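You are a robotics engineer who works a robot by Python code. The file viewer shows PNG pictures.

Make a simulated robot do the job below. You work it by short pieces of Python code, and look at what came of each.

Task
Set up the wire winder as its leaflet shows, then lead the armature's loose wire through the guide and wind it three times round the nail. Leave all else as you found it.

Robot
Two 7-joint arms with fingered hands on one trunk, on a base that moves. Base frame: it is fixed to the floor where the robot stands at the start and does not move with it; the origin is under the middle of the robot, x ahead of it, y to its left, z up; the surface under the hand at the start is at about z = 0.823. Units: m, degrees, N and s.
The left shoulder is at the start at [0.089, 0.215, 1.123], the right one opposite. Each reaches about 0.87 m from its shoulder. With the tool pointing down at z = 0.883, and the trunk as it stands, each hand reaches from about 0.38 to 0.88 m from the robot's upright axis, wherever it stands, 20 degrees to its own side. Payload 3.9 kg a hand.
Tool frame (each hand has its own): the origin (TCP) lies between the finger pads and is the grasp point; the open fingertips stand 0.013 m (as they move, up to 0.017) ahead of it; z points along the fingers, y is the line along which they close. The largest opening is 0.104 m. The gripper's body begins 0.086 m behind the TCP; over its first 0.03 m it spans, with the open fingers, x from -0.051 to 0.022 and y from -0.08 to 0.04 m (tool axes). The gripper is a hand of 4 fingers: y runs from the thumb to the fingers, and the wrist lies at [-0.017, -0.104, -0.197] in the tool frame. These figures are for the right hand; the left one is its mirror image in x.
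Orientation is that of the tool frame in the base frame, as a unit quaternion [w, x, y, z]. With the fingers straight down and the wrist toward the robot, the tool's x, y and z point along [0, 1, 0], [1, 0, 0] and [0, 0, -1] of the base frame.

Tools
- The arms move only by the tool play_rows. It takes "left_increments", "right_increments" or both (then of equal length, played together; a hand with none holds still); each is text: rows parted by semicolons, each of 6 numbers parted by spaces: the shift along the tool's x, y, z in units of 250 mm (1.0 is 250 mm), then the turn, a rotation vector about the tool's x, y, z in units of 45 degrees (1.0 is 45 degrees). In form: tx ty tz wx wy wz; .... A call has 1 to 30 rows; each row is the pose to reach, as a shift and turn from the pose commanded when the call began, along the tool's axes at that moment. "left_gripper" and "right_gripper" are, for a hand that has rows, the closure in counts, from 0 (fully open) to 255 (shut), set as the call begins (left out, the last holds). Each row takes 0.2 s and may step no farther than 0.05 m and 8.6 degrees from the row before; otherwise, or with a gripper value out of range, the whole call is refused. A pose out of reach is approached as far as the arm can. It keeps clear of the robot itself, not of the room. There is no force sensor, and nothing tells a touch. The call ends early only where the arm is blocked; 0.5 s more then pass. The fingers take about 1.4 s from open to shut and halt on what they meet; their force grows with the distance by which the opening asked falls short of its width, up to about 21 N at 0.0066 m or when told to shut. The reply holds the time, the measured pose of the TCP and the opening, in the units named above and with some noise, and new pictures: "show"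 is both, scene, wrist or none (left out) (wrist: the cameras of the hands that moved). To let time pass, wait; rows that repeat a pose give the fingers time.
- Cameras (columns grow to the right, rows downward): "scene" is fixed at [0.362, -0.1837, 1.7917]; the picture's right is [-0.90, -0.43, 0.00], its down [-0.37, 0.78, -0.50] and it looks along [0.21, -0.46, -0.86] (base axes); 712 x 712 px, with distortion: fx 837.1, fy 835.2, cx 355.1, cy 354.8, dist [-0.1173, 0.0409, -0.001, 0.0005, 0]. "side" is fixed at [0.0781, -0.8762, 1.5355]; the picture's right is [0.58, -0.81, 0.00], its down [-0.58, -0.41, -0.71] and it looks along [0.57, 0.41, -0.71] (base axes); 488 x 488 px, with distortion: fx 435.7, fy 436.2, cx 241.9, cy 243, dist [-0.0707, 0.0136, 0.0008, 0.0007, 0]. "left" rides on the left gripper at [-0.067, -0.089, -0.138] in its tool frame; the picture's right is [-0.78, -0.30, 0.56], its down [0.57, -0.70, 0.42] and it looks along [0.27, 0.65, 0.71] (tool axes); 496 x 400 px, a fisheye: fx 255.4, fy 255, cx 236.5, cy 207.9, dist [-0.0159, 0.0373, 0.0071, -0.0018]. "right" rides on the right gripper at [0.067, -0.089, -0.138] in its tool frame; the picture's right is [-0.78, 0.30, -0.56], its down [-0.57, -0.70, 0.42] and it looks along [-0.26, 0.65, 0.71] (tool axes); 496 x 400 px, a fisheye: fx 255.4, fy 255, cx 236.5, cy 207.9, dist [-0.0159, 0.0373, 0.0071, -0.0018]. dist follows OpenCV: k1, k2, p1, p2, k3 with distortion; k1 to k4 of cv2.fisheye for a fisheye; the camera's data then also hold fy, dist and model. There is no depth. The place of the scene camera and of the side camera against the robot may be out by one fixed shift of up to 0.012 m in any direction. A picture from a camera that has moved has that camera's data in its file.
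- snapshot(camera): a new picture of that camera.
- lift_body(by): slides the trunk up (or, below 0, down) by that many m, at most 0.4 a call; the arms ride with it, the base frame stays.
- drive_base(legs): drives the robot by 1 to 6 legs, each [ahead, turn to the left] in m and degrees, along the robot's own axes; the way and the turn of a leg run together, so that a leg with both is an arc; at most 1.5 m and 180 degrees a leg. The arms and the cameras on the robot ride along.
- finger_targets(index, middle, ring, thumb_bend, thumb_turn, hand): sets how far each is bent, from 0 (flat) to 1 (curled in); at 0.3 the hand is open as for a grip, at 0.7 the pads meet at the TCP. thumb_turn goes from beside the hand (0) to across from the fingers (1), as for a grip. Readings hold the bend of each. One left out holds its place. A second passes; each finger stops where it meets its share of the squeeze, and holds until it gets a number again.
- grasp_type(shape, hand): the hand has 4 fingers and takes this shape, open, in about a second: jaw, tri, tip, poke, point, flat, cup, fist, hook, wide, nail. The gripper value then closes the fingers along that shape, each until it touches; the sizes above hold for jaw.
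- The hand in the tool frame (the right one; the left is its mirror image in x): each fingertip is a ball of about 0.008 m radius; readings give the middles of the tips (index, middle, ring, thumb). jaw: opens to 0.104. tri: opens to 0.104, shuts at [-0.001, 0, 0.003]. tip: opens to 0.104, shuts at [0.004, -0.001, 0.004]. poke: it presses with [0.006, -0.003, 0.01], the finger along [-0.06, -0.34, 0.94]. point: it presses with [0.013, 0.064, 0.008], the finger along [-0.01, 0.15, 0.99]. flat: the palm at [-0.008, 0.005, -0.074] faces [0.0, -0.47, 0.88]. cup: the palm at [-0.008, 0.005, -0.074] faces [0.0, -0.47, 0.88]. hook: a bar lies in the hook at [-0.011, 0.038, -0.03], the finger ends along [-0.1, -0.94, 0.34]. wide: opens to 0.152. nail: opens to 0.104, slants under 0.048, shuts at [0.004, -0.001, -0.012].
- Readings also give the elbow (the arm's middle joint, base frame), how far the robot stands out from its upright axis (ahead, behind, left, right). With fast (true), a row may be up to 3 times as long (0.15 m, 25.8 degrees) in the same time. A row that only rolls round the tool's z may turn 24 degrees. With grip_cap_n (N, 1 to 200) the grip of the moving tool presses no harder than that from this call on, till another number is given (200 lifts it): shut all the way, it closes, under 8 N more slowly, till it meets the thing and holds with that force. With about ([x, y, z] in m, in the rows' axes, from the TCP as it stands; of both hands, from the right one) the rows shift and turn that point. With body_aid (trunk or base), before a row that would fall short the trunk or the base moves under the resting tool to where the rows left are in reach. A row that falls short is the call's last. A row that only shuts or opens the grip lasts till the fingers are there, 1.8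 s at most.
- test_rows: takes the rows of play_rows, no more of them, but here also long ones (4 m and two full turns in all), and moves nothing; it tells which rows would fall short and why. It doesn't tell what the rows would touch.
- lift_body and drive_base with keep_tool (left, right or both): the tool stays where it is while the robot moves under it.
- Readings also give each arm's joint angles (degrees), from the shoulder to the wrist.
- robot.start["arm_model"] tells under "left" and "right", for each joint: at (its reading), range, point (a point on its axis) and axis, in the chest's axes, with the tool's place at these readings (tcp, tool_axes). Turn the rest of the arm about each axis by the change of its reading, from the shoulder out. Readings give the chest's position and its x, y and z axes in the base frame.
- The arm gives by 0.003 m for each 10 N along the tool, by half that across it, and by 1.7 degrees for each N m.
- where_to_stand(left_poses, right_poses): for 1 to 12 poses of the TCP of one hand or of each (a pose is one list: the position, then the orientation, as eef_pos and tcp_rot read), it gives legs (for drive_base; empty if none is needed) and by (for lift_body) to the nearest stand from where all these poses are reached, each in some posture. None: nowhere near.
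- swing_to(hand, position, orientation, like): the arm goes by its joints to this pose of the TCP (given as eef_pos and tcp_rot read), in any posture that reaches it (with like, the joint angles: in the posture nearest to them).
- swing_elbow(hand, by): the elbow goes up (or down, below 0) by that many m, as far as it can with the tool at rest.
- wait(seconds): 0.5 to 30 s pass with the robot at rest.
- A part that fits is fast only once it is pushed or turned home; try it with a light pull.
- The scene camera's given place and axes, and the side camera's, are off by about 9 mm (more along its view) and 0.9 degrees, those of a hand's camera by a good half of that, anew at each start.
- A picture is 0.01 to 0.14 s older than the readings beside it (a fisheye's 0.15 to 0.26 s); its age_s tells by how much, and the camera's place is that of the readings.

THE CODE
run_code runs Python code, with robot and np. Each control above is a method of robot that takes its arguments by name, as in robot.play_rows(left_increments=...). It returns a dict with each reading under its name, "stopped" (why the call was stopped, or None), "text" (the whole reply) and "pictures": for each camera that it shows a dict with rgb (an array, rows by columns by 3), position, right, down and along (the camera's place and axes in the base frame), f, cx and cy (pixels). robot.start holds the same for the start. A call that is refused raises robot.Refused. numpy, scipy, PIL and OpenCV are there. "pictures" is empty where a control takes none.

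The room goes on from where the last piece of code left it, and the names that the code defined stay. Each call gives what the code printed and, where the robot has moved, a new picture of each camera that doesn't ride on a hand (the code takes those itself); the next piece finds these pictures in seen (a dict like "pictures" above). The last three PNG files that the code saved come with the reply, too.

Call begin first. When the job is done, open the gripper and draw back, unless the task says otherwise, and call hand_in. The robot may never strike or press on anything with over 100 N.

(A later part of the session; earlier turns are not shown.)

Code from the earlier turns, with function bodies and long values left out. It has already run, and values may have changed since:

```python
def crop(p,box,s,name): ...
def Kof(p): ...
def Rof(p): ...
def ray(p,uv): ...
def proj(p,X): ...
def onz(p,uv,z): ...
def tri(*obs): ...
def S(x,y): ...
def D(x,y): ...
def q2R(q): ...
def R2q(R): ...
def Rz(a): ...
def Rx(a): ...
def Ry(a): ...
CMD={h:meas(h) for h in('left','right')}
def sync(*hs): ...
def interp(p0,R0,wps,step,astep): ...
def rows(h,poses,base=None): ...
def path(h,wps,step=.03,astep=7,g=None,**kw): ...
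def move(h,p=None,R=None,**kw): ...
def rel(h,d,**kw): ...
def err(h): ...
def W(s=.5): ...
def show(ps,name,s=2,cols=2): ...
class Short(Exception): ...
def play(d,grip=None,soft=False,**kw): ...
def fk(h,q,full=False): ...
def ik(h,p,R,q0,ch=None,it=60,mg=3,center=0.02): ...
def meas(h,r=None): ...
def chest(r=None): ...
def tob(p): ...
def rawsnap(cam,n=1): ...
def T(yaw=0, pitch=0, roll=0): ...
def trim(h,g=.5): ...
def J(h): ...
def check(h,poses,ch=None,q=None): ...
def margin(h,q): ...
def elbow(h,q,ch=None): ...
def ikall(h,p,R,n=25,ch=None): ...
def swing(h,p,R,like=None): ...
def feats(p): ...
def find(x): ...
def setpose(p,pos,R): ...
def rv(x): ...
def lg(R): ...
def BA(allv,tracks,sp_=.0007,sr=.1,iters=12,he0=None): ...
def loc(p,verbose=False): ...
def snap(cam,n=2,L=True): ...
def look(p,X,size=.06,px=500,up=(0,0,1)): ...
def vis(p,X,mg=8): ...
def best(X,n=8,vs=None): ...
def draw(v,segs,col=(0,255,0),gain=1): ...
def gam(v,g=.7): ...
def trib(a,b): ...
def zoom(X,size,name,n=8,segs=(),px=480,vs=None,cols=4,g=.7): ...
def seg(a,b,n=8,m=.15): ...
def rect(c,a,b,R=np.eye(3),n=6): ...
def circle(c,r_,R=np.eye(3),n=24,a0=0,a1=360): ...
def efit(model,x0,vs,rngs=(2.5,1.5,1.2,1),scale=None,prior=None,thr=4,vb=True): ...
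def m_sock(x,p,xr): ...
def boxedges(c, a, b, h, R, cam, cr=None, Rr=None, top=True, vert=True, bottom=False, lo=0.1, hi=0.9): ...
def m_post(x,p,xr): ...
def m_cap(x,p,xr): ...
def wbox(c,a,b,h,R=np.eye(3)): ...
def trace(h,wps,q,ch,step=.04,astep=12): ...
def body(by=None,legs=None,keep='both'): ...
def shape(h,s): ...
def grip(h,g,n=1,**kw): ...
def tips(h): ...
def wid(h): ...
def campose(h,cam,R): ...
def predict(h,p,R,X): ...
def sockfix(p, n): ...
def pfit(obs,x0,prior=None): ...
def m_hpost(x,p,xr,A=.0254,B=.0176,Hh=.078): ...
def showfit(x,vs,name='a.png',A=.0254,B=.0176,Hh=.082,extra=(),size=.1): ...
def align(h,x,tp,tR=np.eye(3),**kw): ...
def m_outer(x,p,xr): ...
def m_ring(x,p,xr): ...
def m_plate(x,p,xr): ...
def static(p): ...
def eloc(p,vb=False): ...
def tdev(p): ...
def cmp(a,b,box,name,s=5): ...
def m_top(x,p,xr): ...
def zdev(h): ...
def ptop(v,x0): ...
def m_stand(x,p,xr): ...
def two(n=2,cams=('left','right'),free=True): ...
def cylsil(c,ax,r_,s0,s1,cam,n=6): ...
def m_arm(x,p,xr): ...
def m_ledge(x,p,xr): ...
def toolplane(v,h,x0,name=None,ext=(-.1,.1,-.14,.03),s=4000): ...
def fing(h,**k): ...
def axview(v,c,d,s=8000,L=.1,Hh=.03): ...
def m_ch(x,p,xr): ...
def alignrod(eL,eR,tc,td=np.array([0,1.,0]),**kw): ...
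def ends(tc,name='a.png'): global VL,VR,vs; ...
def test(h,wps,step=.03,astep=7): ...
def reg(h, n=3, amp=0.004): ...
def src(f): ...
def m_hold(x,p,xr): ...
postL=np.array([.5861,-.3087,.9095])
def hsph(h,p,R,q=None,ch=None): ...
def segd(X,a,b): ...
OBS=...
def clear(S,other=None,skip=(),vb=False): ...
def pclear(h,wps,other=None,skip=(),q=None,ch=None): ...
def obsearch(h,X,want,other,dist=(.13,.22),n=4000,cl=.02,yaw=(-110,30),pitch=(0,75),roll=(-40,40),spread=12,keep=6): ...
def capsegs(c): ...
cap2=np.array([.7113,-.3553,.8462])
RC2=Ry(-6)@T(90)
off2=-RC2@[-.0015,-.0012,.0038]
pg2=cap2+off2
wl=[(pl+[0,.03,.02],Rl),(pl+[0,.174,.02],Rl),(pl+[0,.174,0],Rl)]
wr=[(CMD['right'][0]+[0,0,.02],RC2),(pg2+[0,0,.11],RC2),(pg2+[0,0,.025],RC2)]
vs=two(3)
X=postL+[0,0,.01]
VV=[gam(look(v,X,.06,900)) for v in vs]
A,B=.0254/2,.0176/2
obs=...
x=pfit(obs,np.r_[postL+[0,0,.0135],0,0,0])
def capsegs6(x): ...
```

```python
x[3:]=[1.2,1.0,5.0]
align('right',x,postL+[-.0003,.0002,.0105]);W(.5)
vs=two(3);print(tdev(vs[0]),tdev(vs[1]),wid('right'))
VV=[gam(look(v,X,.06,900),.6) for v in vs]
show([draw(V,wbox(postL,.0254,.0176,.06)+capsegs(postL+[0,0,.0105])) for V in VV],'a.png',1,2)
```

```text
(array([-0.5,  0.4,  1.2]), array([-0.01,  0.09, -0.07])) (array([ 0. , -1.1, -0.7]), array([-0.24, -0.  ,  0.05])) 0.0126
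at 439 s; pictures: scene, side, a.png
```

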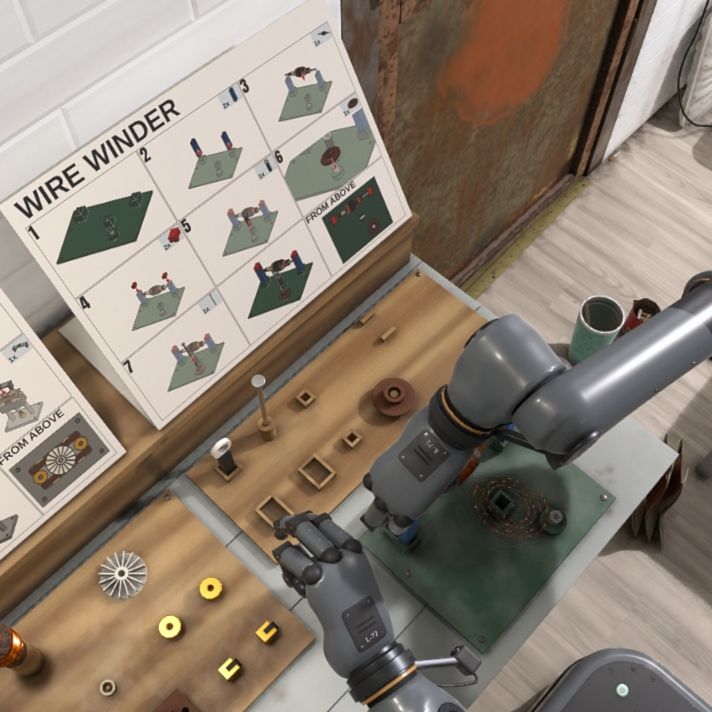

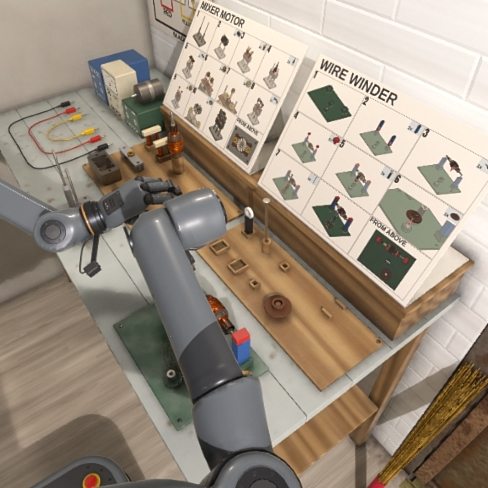

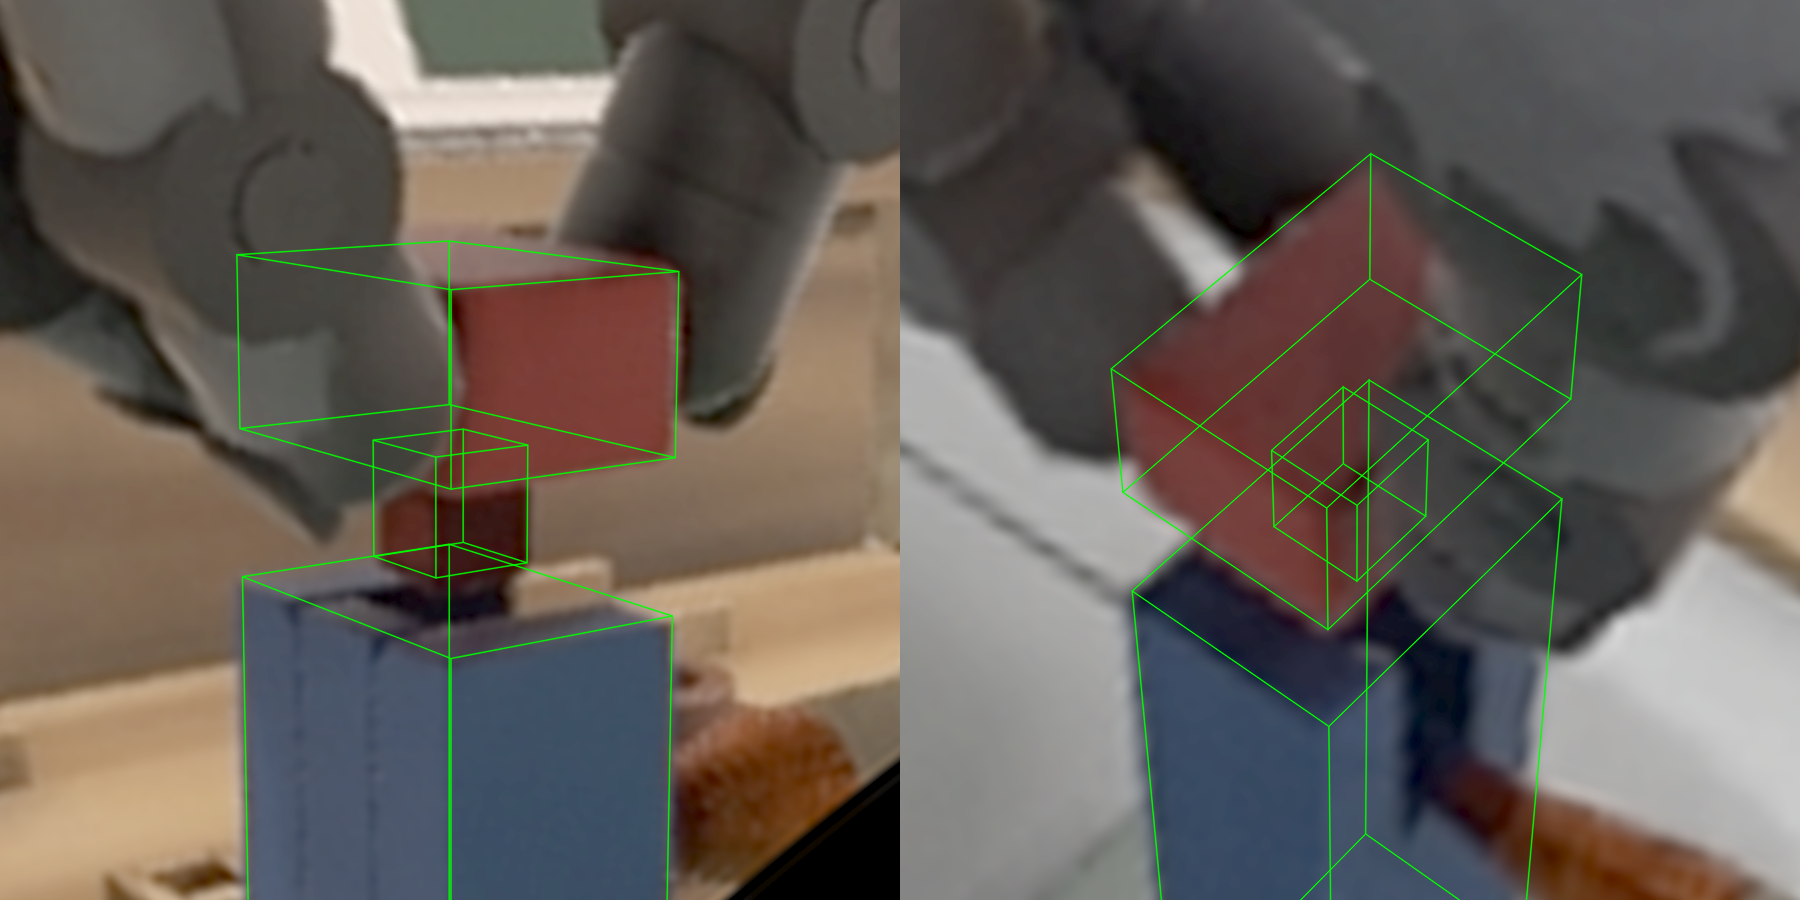

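```python
rel('right',[-.0001,.0005,0])
ims=[]
for dz in (.004,.003,.002,.0015):
    rel('right',[0,0,-dz],step=.002);W(.5)
    vs=two(1);print(np.round(CMD['right'][0],4),tdev(vs[1]),wid('right'))
    ims.append(gam(look(vs[0],X,.06,480)))
ims.append(gam(look(vs[1],X,.06,480)))
show(ims,'a.png',1.3,3)
```

```text
[ 0.5838 -0.3057  0.9269] (array([-0.1, -0.7, -0.8]), array([-0.31, -0.04,  0.06])) 0.0126
[ 0.5838 -0.3057  0.9239] (array([-0.3, -0.8, -0.5]), array([-0.29, -0.  ,  0.1 ])) 0.0126
[ 0.5838 -0.3057  0.9219] (array([-0.2, -0.8, -0.9]), array([-0.24, -0.03,  0.11])) 0.0126
[ 0.5838 -0.3057  0.9204] (array([-0.2, -0.7, -0. ]), array([-0.19, -0.03,  0.06])) 0.0126
at 444 s; pictures: scene, side, a.png
```

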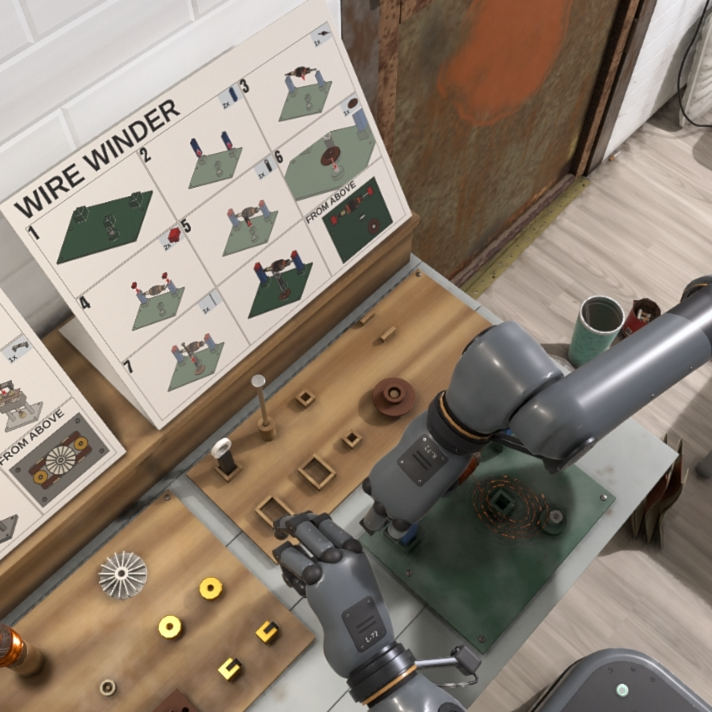

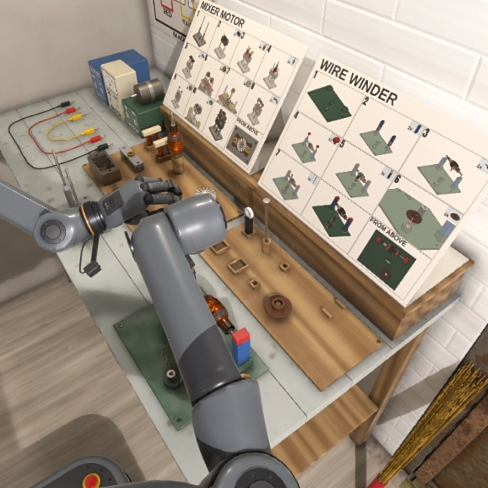

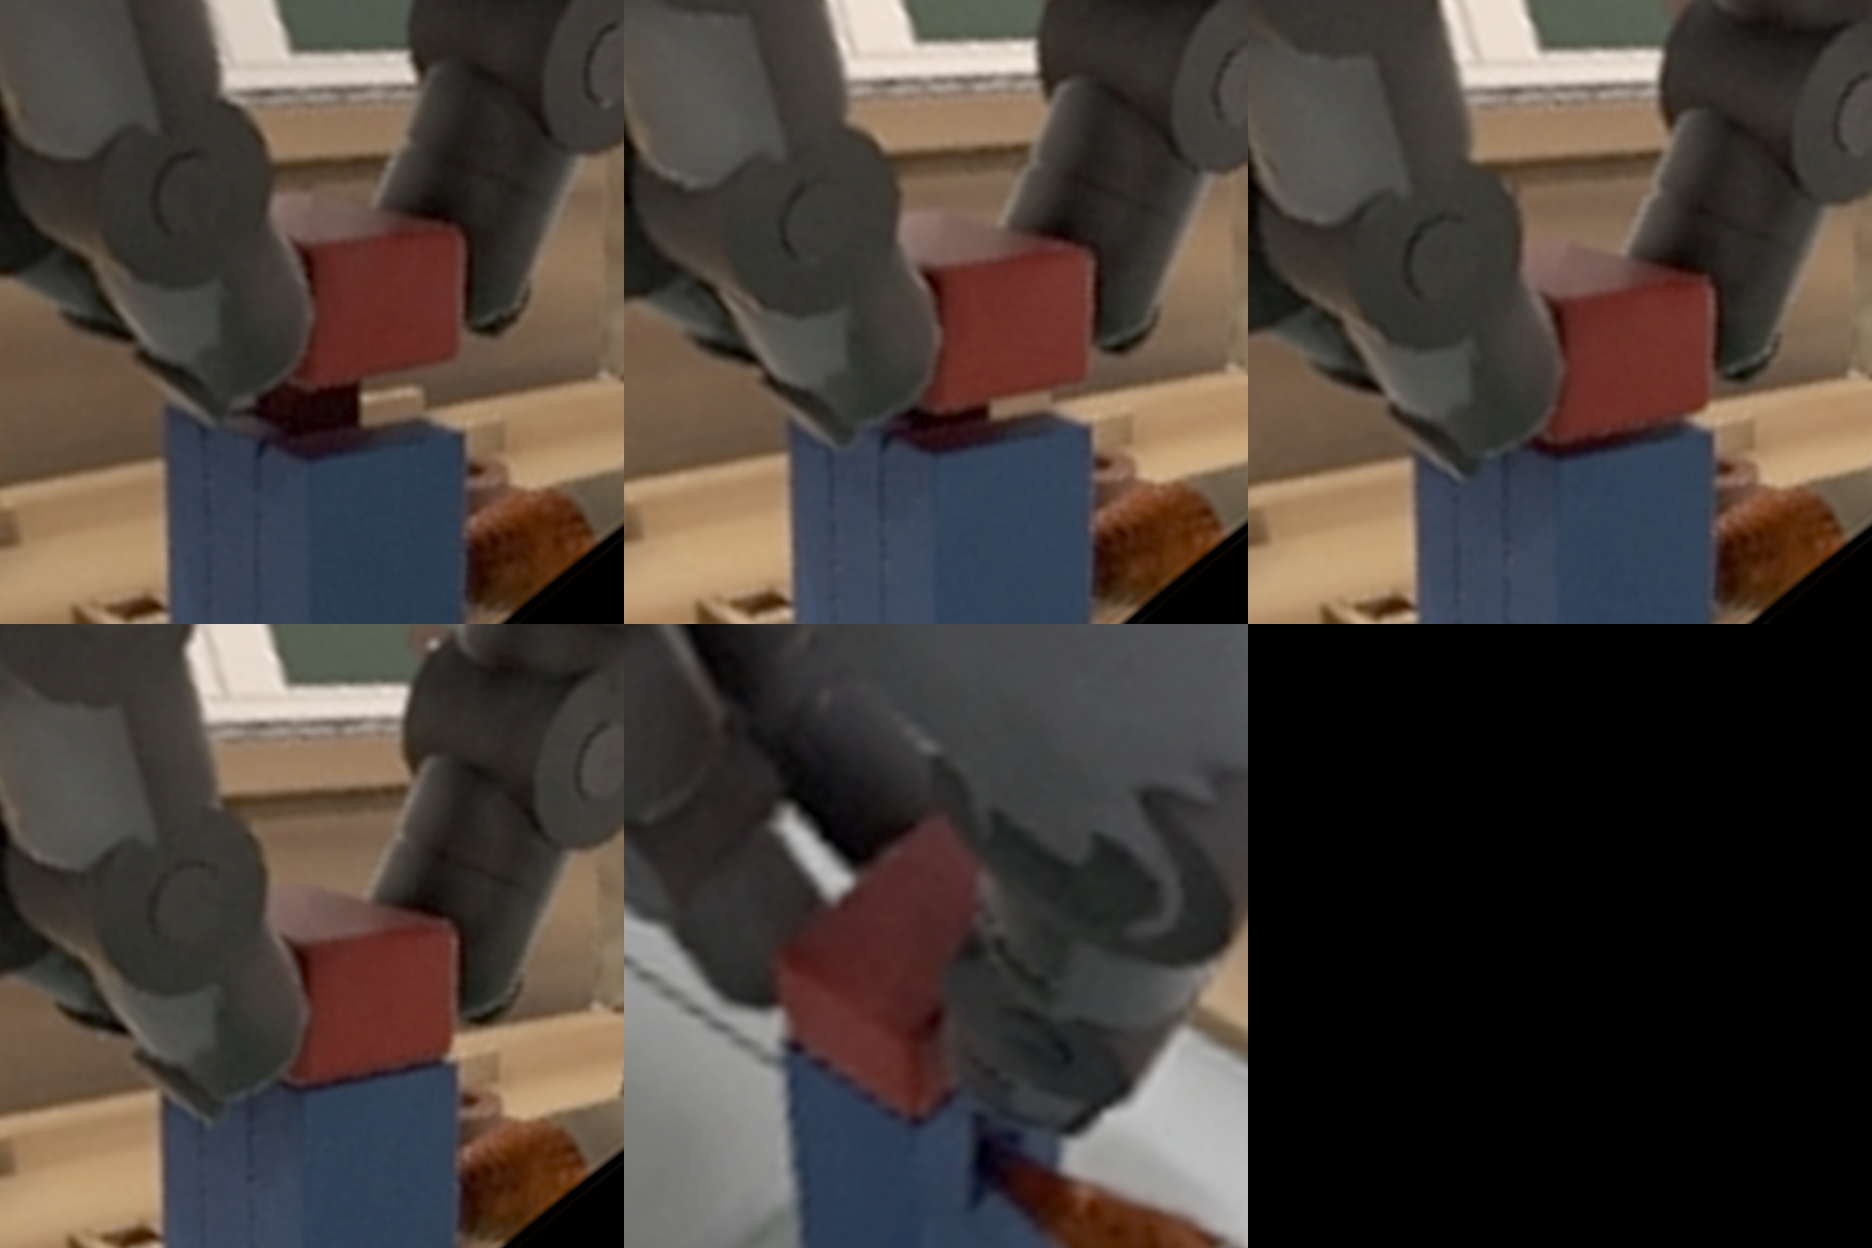

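```python
rel('right',[0,0,-.001],step=.001);W(.5)
grip('right',178,n=3)
rel('right',[0,0,.028],step=.008);W(.5)
vs=two(2);ims=[gam(look(v,X,.06,480)) for v in vs];print(tdev(vs[1]))
show(ims,'a.png',1.5,3)
show([gam(vs[1])],'b.png',3,1)
OBS['postL']=([.586,-.3087,.83],[.586,-.3087,.912],.017);OBS['postR']=([.586,-.4827,.83],[.586,-.4827,.912],.017)
```

```text
(array([-0.5, -1. , -0.3]), array([-0.25,  0.03, -0.03]))
at 449 s; pictures: scene, side, a.png, b.png
```

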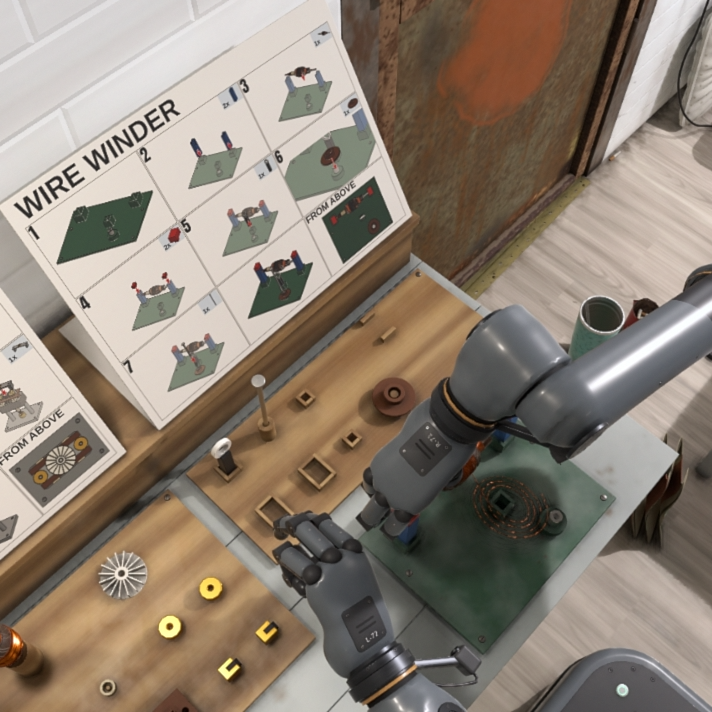

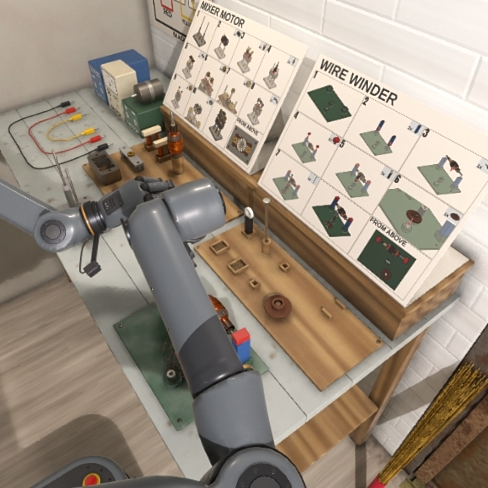

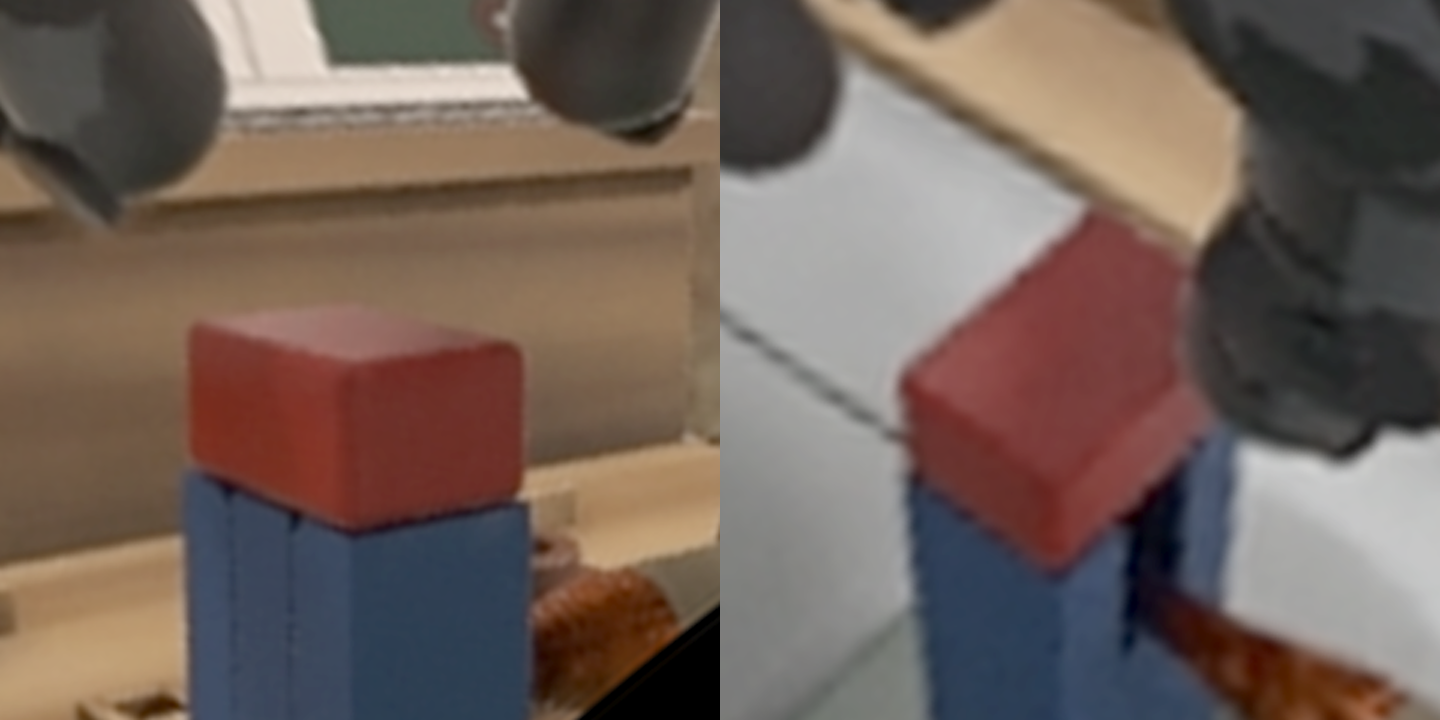

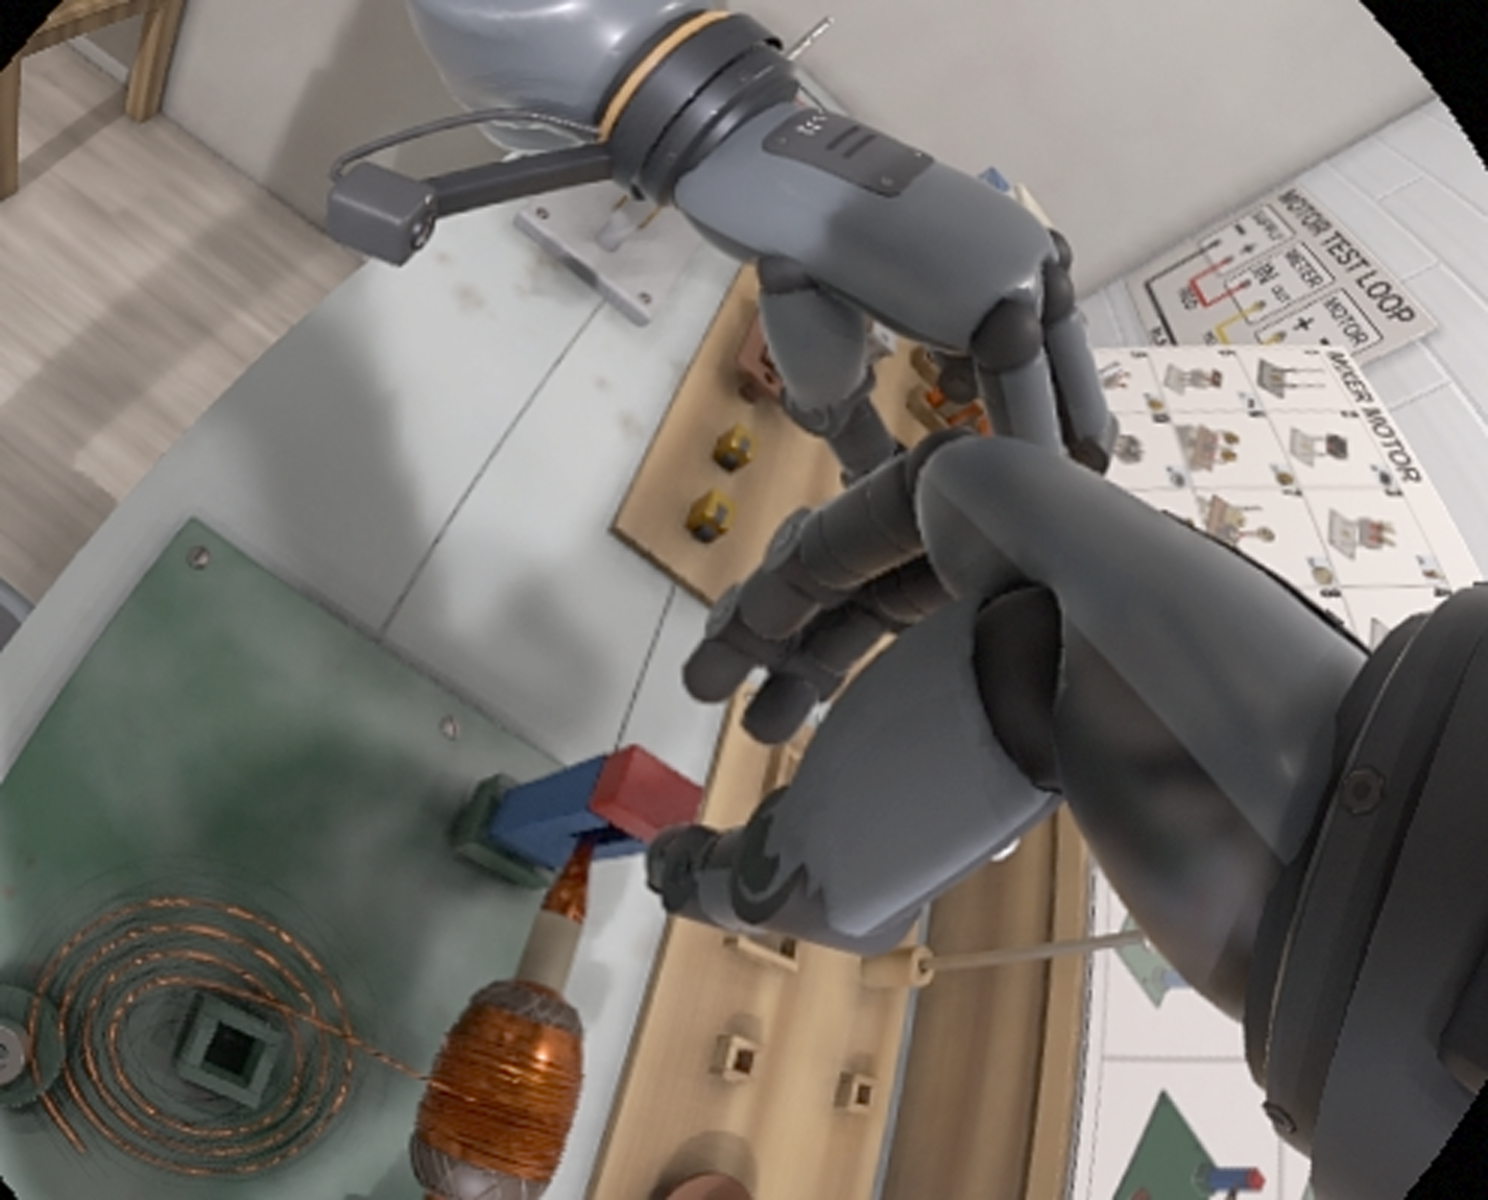

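```python
Xc=np.array([.505,-.44,.842])
move('right',CMD['right'][0]+[0,-.05,.03],RC2)
SLn=hsph('left',*CMD['left'],J('left'))
res=obsearch('right',Xc,[-.25,-.75,.6],SLn,dist=(.11,.2),n=8000,yaw=(0,100),pitch=(-10,50),roll=(-40,30))
```

```text
0 [ 63.  20. -32.] [ 0.622 -0.547  0.914] [55. 90.] 0.197 [-0.26 -0.76  0.59] 0.022 postR [ 11.  68. -36. 131.  19. -28.   9.] 13
1 [ 55.  24. -18.] [ 0.626 -0.557  0.875] [52. 93.] 0.192 [-0.21 -0.83  0.51] 0.021 bench [ 10.  66. -36. 126.  32. -24.   9.] 18
2 [ 52.   3. -20.] [ 0.616 -0.562  0.875] [77. 74.] 0.19 [-0.2  -0.67  0.71] 0.021 postR [ 29.  70. -49. 129.  36. -49.  15.] 15
3 [100.  42. -29.] [ 0.554 -0.425  0.969] [ 55. 312.] 0.195 [-0.28 -0.68  0.68] 0.035 postR [ 11.  51. -18. 129. 109. -40. -69.] 15
4 [ 83.  45. -10.] [ 0.563 -0.43   0.955] [ 78. 330.] 0.196 [-0.27 -0.66  0.7 ] 0.02 postR [ 12.  51. -20. 127. 107. -38. -56.] 17
5 [ 49.  21. -29.] [ 0.584 -0.569  0.906] [ 67. 102.] 0.198 [-0.48 -0.67  0.57] 0.027 postR [ -2.  63. -31. 137.   0. -39.  24.] 7
at 450 s; pictures: scene, side
```

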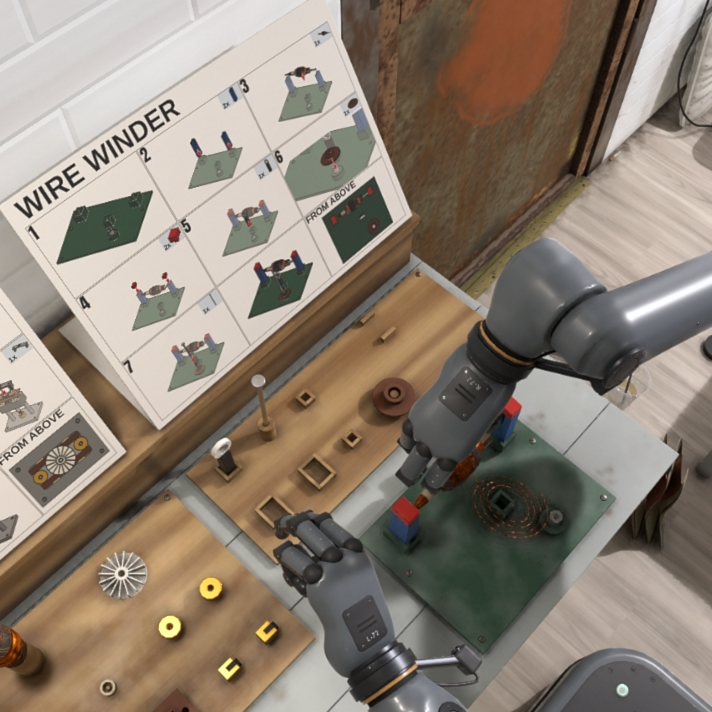

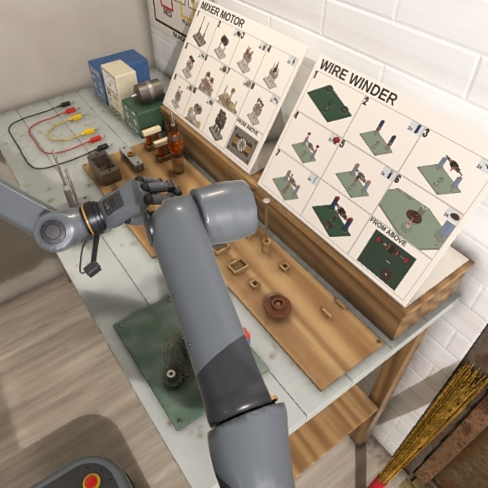

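```python
pr,Rr_=np.array([.565,-.46,.965]),T(88,28,-15)
print(predict('right',pr,Rr_,Xc),pclear('right',[(pr,Rr_)],SLn))
path('right',[(pr,Rr_)])
SR=hsph('right',pr,Rr_,J('right'))
res=obsearch('left',Xc,[-.65,.5,.55],SR,dist=(.12,.22),n=12000,yaw=(-100,10),pitch=(0,60),roll=(-30,40),spread=18)
```

```text
[ 85.6504 268.3217] (np.float64(0.022), 'postR', 'margin', 14, 'err', np.float64(0.0), array([ 20.,  61., -22., 130.,  98., -45., -45.]))
0 [-10.  37.  13.] [ 0.526 -0.334  0.91 ] [427. 215.] 0.176 [-0.76  0.24  0.61] 0.022 postL [ 11.  42. -66. 133. -47. -80.  69.] 11
1 [-39.  42.  36.] [ 0.528 -0.346  0.931] [424. 191.] 0.181 [-0.81  0.37  0.46] 0.029 arm [ 15.  52. -70. 134. -56. -67.  66.] 10
2 [-12.  42.  30.] [ 0.503 -0.293  0.88 ] [415.  87.] 0.161 [-0.91  0.33  0.25] 0.026 bench [  1.  38. -66. 125. -68. -83.  68.] 19
3 [-17.  35.  35.] [ 0.506 -0.299  0.905] [424. 101.] 0.17 [-0.86  0.3   0.42] 0.034 postL [  3.  35. -64. 130. -61. -85.  52.] 14
4 [-3. 30. 21.] [ 0.496 -0.286  0.883] [434. 102.] 0.173 [-0.82  0.31  0.49] 0.029 bench [ -4.  31. -59. 132. -56. -85.  56.] 12
5 [-23.  46.  23.] [ 0.52  -0.314  0.894] [417. 152.] 0.177 [-0.84  0.44  0.32] 0.023 postL [  8.  53. -68. 130. -63. -69.  81.] 14
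at 451 s; pictures: scene, side
```

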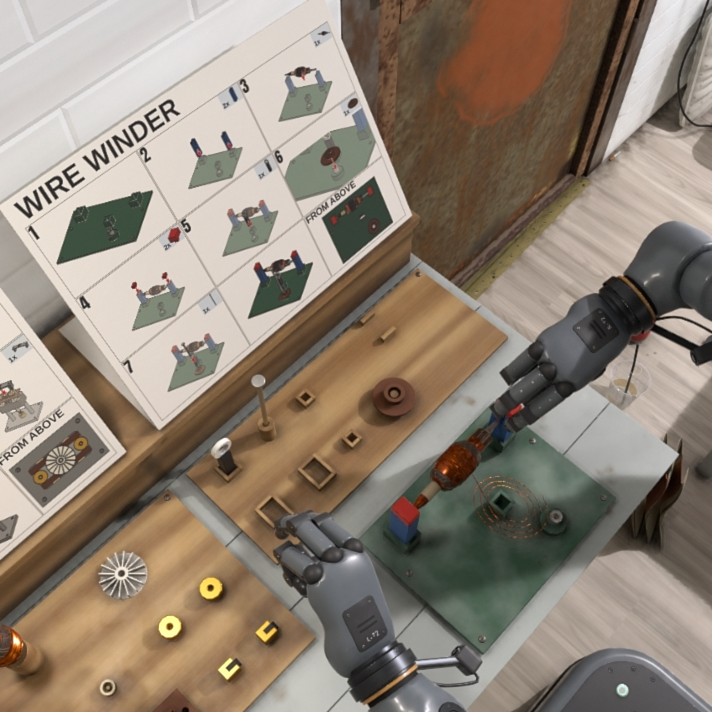

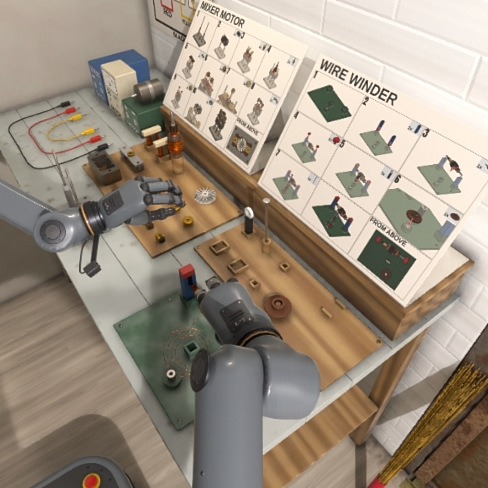

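```python
pl,Rl=res[1]
wl=[(np.array([.55,-.26,.99]),Rl),(pl+[0,.01,.03],Rl),(pl,Rl)]
print(pclear('left',wl,SR))
path('left',wl);W(.5)
vs=two(4);print(tdev(vs[0]),tdev(vs[1]),J('left'))
Xw=np.array([.52,-.415,.848])
VV=[gam(look(v,Xw,.13,990),.7) for v in vs]
show(VV,'a.png',1,2)
```

```text
(np.float64(0.029), 'arm', 'margin', 3, 'err', np.float64(0.0115), array([-14.,  29., -49., 131., -64., -43.,  44.]))
(array([ 1.2, -0.6,  0.3]), array([ 0.1 , -0.16,  0.4 ])) (array([ 0.8, -0.7,  0.3]), array([-0.42,  0.15,  0.3 ])) [7.3, 47.3, -63.4, 132.4, -59.4, -61.9, 61.6]
at 455 s; pictures: scene, side, a.png
```

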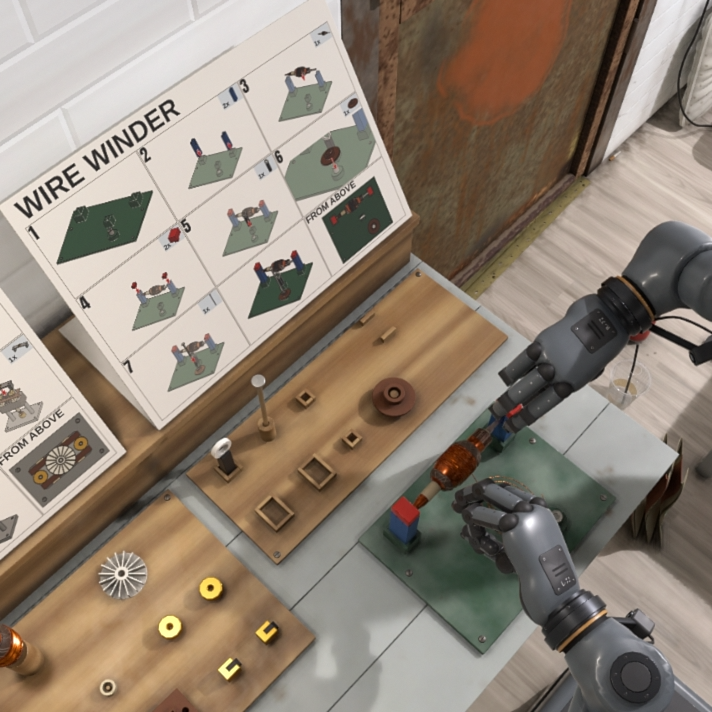

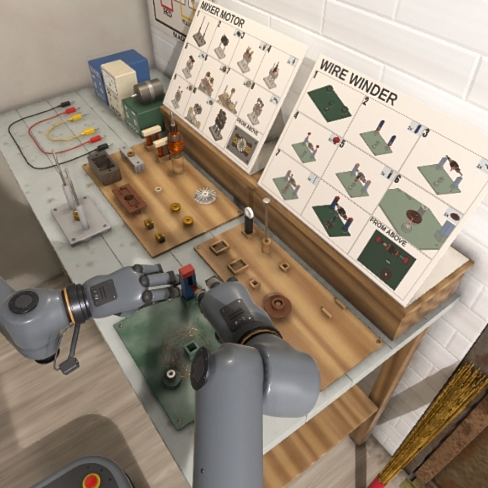

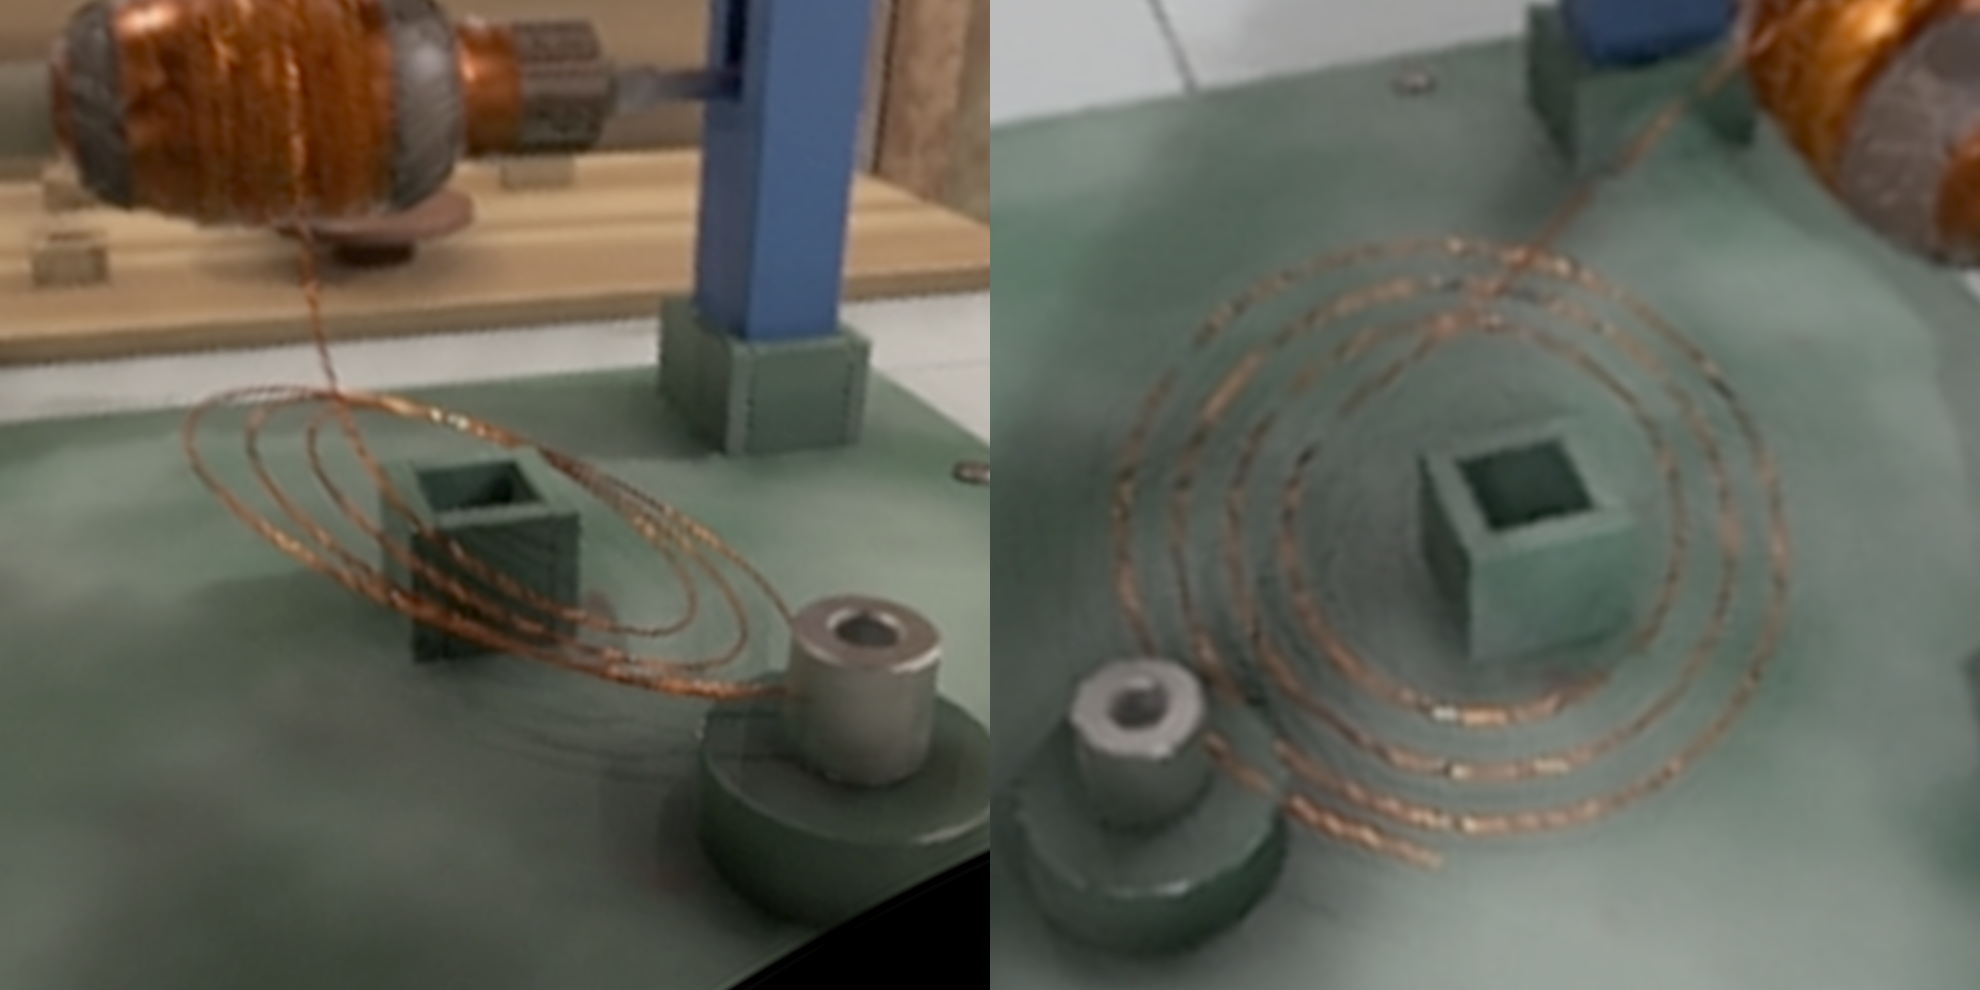

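```python
c0,C0=chest();print(c0,np.round(C0,3))
AX=np.array([.586,-.3957,.8895])
def Lroll(pitch,s=.048,yaw=0,roll=0):
    R=Ry(-pitch)@T(yaw,0,roll);return AX+[0,s,0]-R@[-.002,0,.003],R
for du in (0,-.05,-.1):
  for dz in (0,.08,.16,.24):
    ch=(c0+[du,0,dz],C0)
    q,e=ik('left',*Lroll(45),J('left'),ch,it=80);m0=margin('left',q);q0=q.copy();best=45
    for pt in range(40,-71,-5):
        q,e=ik('left',*Lroll(pt),q,ch,it=30)
        if e>1e-3 or margin('left',q)<5:break
        best=pt;qq=q
    print(du,dz,round(m0),np.round(q0),best,np.round(qq))
```

```text
[ 0.0786 -0.3987  1.16  ] [[ 1.     0.004  0.   ]
 [-0.004  1.    -0.   ]
 [-0.     0.     1.   ]]
0 0 25 [  3.  31. -54. 119. -58. -61.  81.] -70 [  83.   30.  -84.   62.  117. -100.   48.]
0 0.08 38 [  3.  32. -57. 106. -68. -57.  97.] -70 [ 75.  21. -83.  51. 109. -97.  42.]
0 0.16 52 [  4.  29. -60.  90. -76. -56. 112.] -65 [ 67.  15. -79.  43.  97. -90.  38.]
0 0.24 44 [  8.  24. -65.  71. -83. -58. 128.] -55 [ 57.  12. -73.  43.  78. -80.  40.]
-0.05 0 32 [ 10.  29. -51. 112. -53. -59.  81.] -65 [  84.   20.  -82.   43.  111. -102.   39.]
-0.05 0.08 45 [  8.  29. -54.  99. -64. -54.  96.] -60 [ 76.  18. -80.  44. 101. -93.  39.]
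-0.05 0.16 50 [ 10.  27. -58.  84. -73. -52. 113.] -55 [ 68.  11. -75.  35.  88. -85.  35.]
-0.05 0.24 42 [ 14.  21. -63.  64. -81. -54. 130.] -45 [ 57.   9. -67.  38.  68. -74.  38.]
-0.1 0 40 [ 16.  28. -49. 104. -49. -56.  82.] -55 [ 85.  10. -75.  24.  98. -98.  30.]
-0.1 0.08 49 [ 14.  26. -52.  91. -60. -50.  97.] -50 [ 77.  12. -75.  33.  91. -88.  34.]
-0.1 0.16 47 [ 16.  24. -56.  75. -72. -49. 114.] -40 [ 64.  16. -68.  46.  71. -78.  41.]
-0.1 0.24 38 [ 21.  18. -62.  54. -80. -50. 134.] -35 [ 60.   5. -66.  28.  63. -65.  35.]
at 455 s; pictures: none, as the robot has not moved
```

```python
move('right',np.array([.545,-.52,.965]),T(80,25,-12))
move('left',np.array([.53,-.335,.945]),T(0,45),g=178,grip_cap_n=200)
body(by=.08)
W(.5)
reg('left')
pL,RL=Lroll(48,.051)
move('left',pL-RL[:,2]*.035,RL,step=.01);W(.5)
vs=two(3);print(tdev(vs[0]),tdev(vs[1]),tips('left'))
segs=[np.array([AX+[0,s,-.012],AX+[0,s,.012]]) for s in (.03,.04,.05,.06,.07,.078)]
show([draw(gam(look(v,AX+[-.01,.04,0],.12,800)),segs) for v in vs],'a.png',1,2)
```

```text
None [ 0.0789 -0.3995  1.2362] (array([ 0.5,  0.5, -1.9]), array([ 0.02, -0.  ,  0.24])) (array([ 0.9, -2. , -0.4]), array([-0.23, -0.45,  0.24])) [-0.8, 39.0, -60.8, 122.0, -65.6, -65.6, 90.1] [8.5, 71.7, -23.5, 130.4, 102.2, -34.8, -53.3]
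reg left [ 1.4    -0.4    -1.0444] [-0.01   -0.1033  0.3383]
(array([0.7, 0.2, 0.4]), array([ 0.34,  0.68, -0.01])) (array([ 1.7, -0. ,  0.1]), array([-0.48,  0.04,  0.17])) [[-0.0093  0.0239  0.0032]
 [ 0.0107  0.0235  0.0044]
 [ 0.0302 -0.0067 -0.0543]
 [ 0.0006 -0.0238  0.004 ]]
at 464 s; pictures: scene, side, a.png
```

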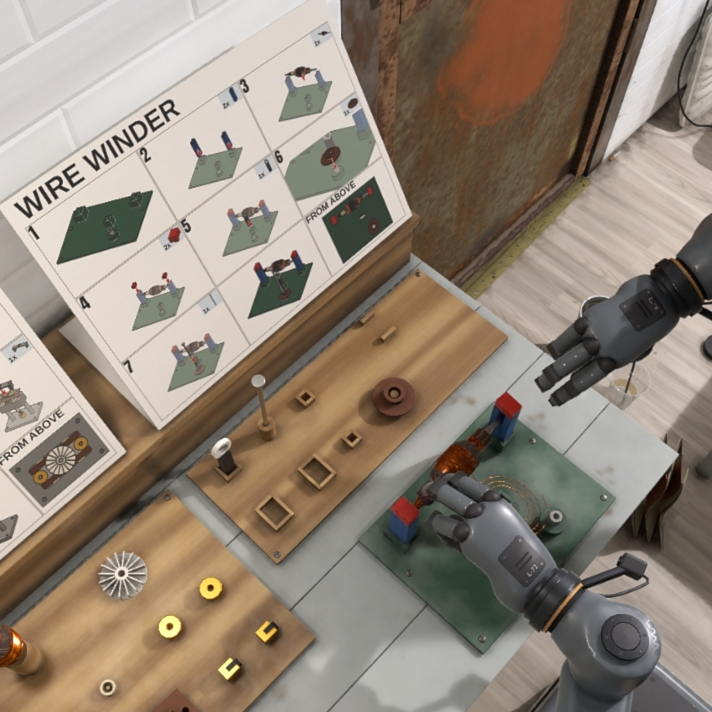

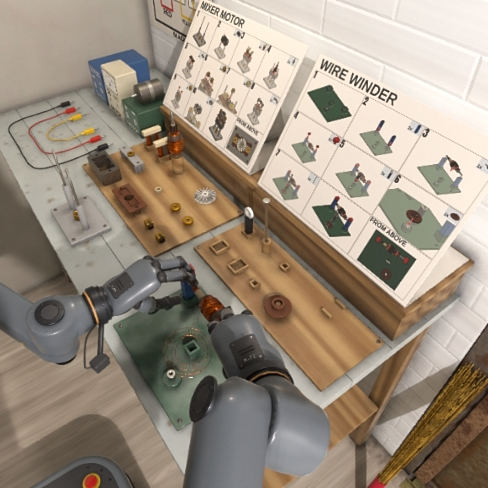

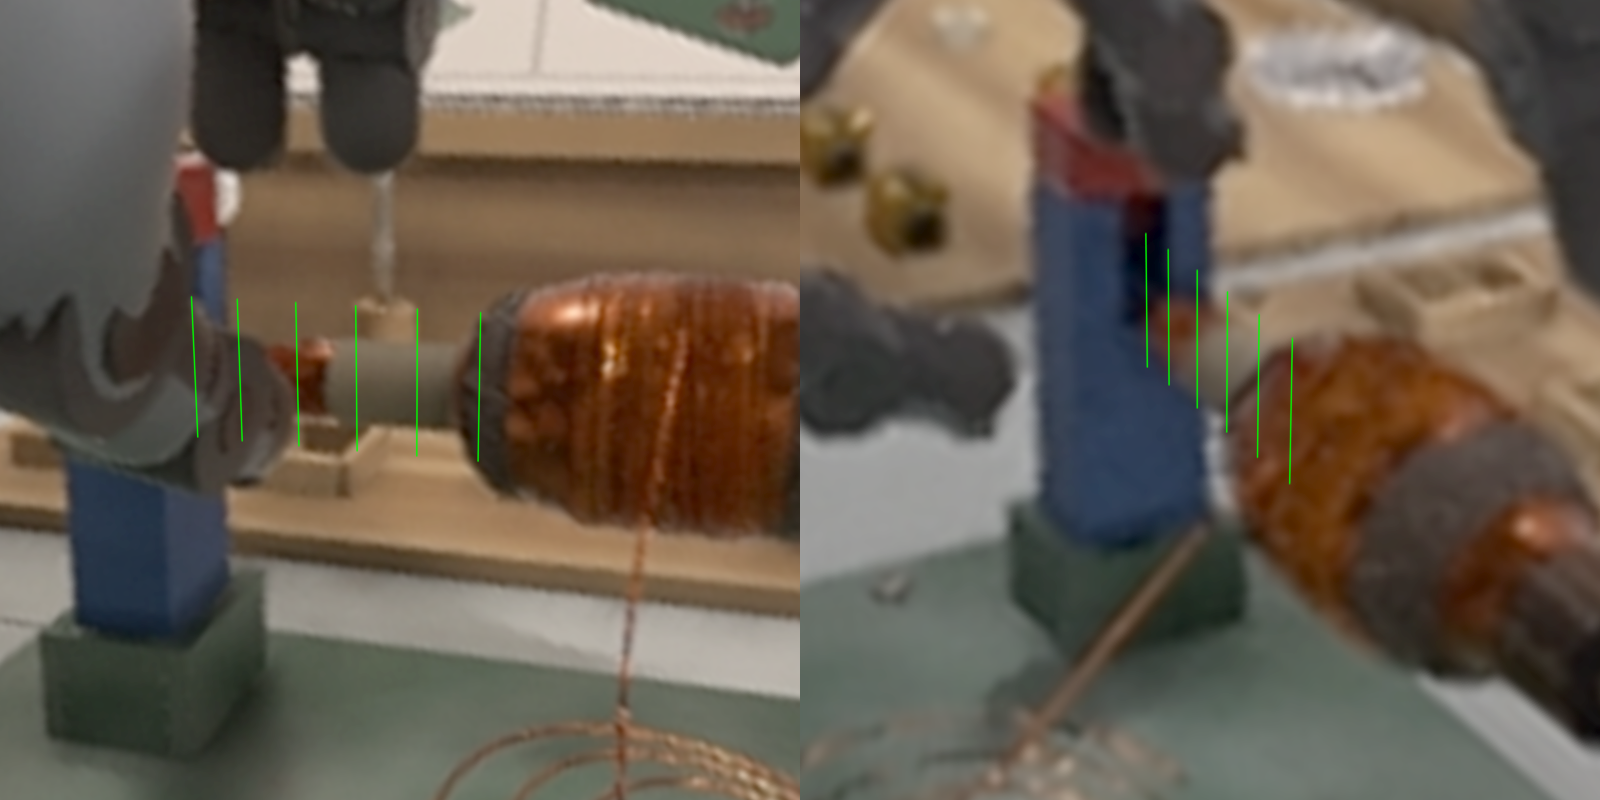

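```python
pL,RL=Lroll(48,.052)
move('left',pL,RL,step=.007);W(.5)
grip('left',255,n=3,grip_cap_n=10);W(.5)
print(wid('left'),tips('left'),err('left'))
v0=two(2)
path('left',[Lroll(a,.052) for a in range(45,19,-3)],astep=3);W(.5)
print(wid('left'),tips('left'),err('left'))
vs=two(2)
show([gam(v) for v in v0+vs],'a.png',2,2)
```

```text
0.0056 [[-0.0081  0.013   0.0038]
 [ 0.0116  0.0105  0.0029]
 [ 0.0299 -0.0053 -0.0639]
 [-0.0004 -0.0113  0.003 ]] (array([-1.5,  1.4,  0.4]), array([0.25, 0.24, 0.14]))
0.0054 [[-0.0081  0.013   0.0038]
 [ 0.0116  0.0105  0.0029]
 [ 0.0299 -0.0053 -0.0639]
 [ 0.0002 -0.0116  0.0031]] (array([-0.6, -0.3, -0.2]), array([-0.05, -0.18, -0.23]))
at 472 s; pictures: scene, side, a.png
```

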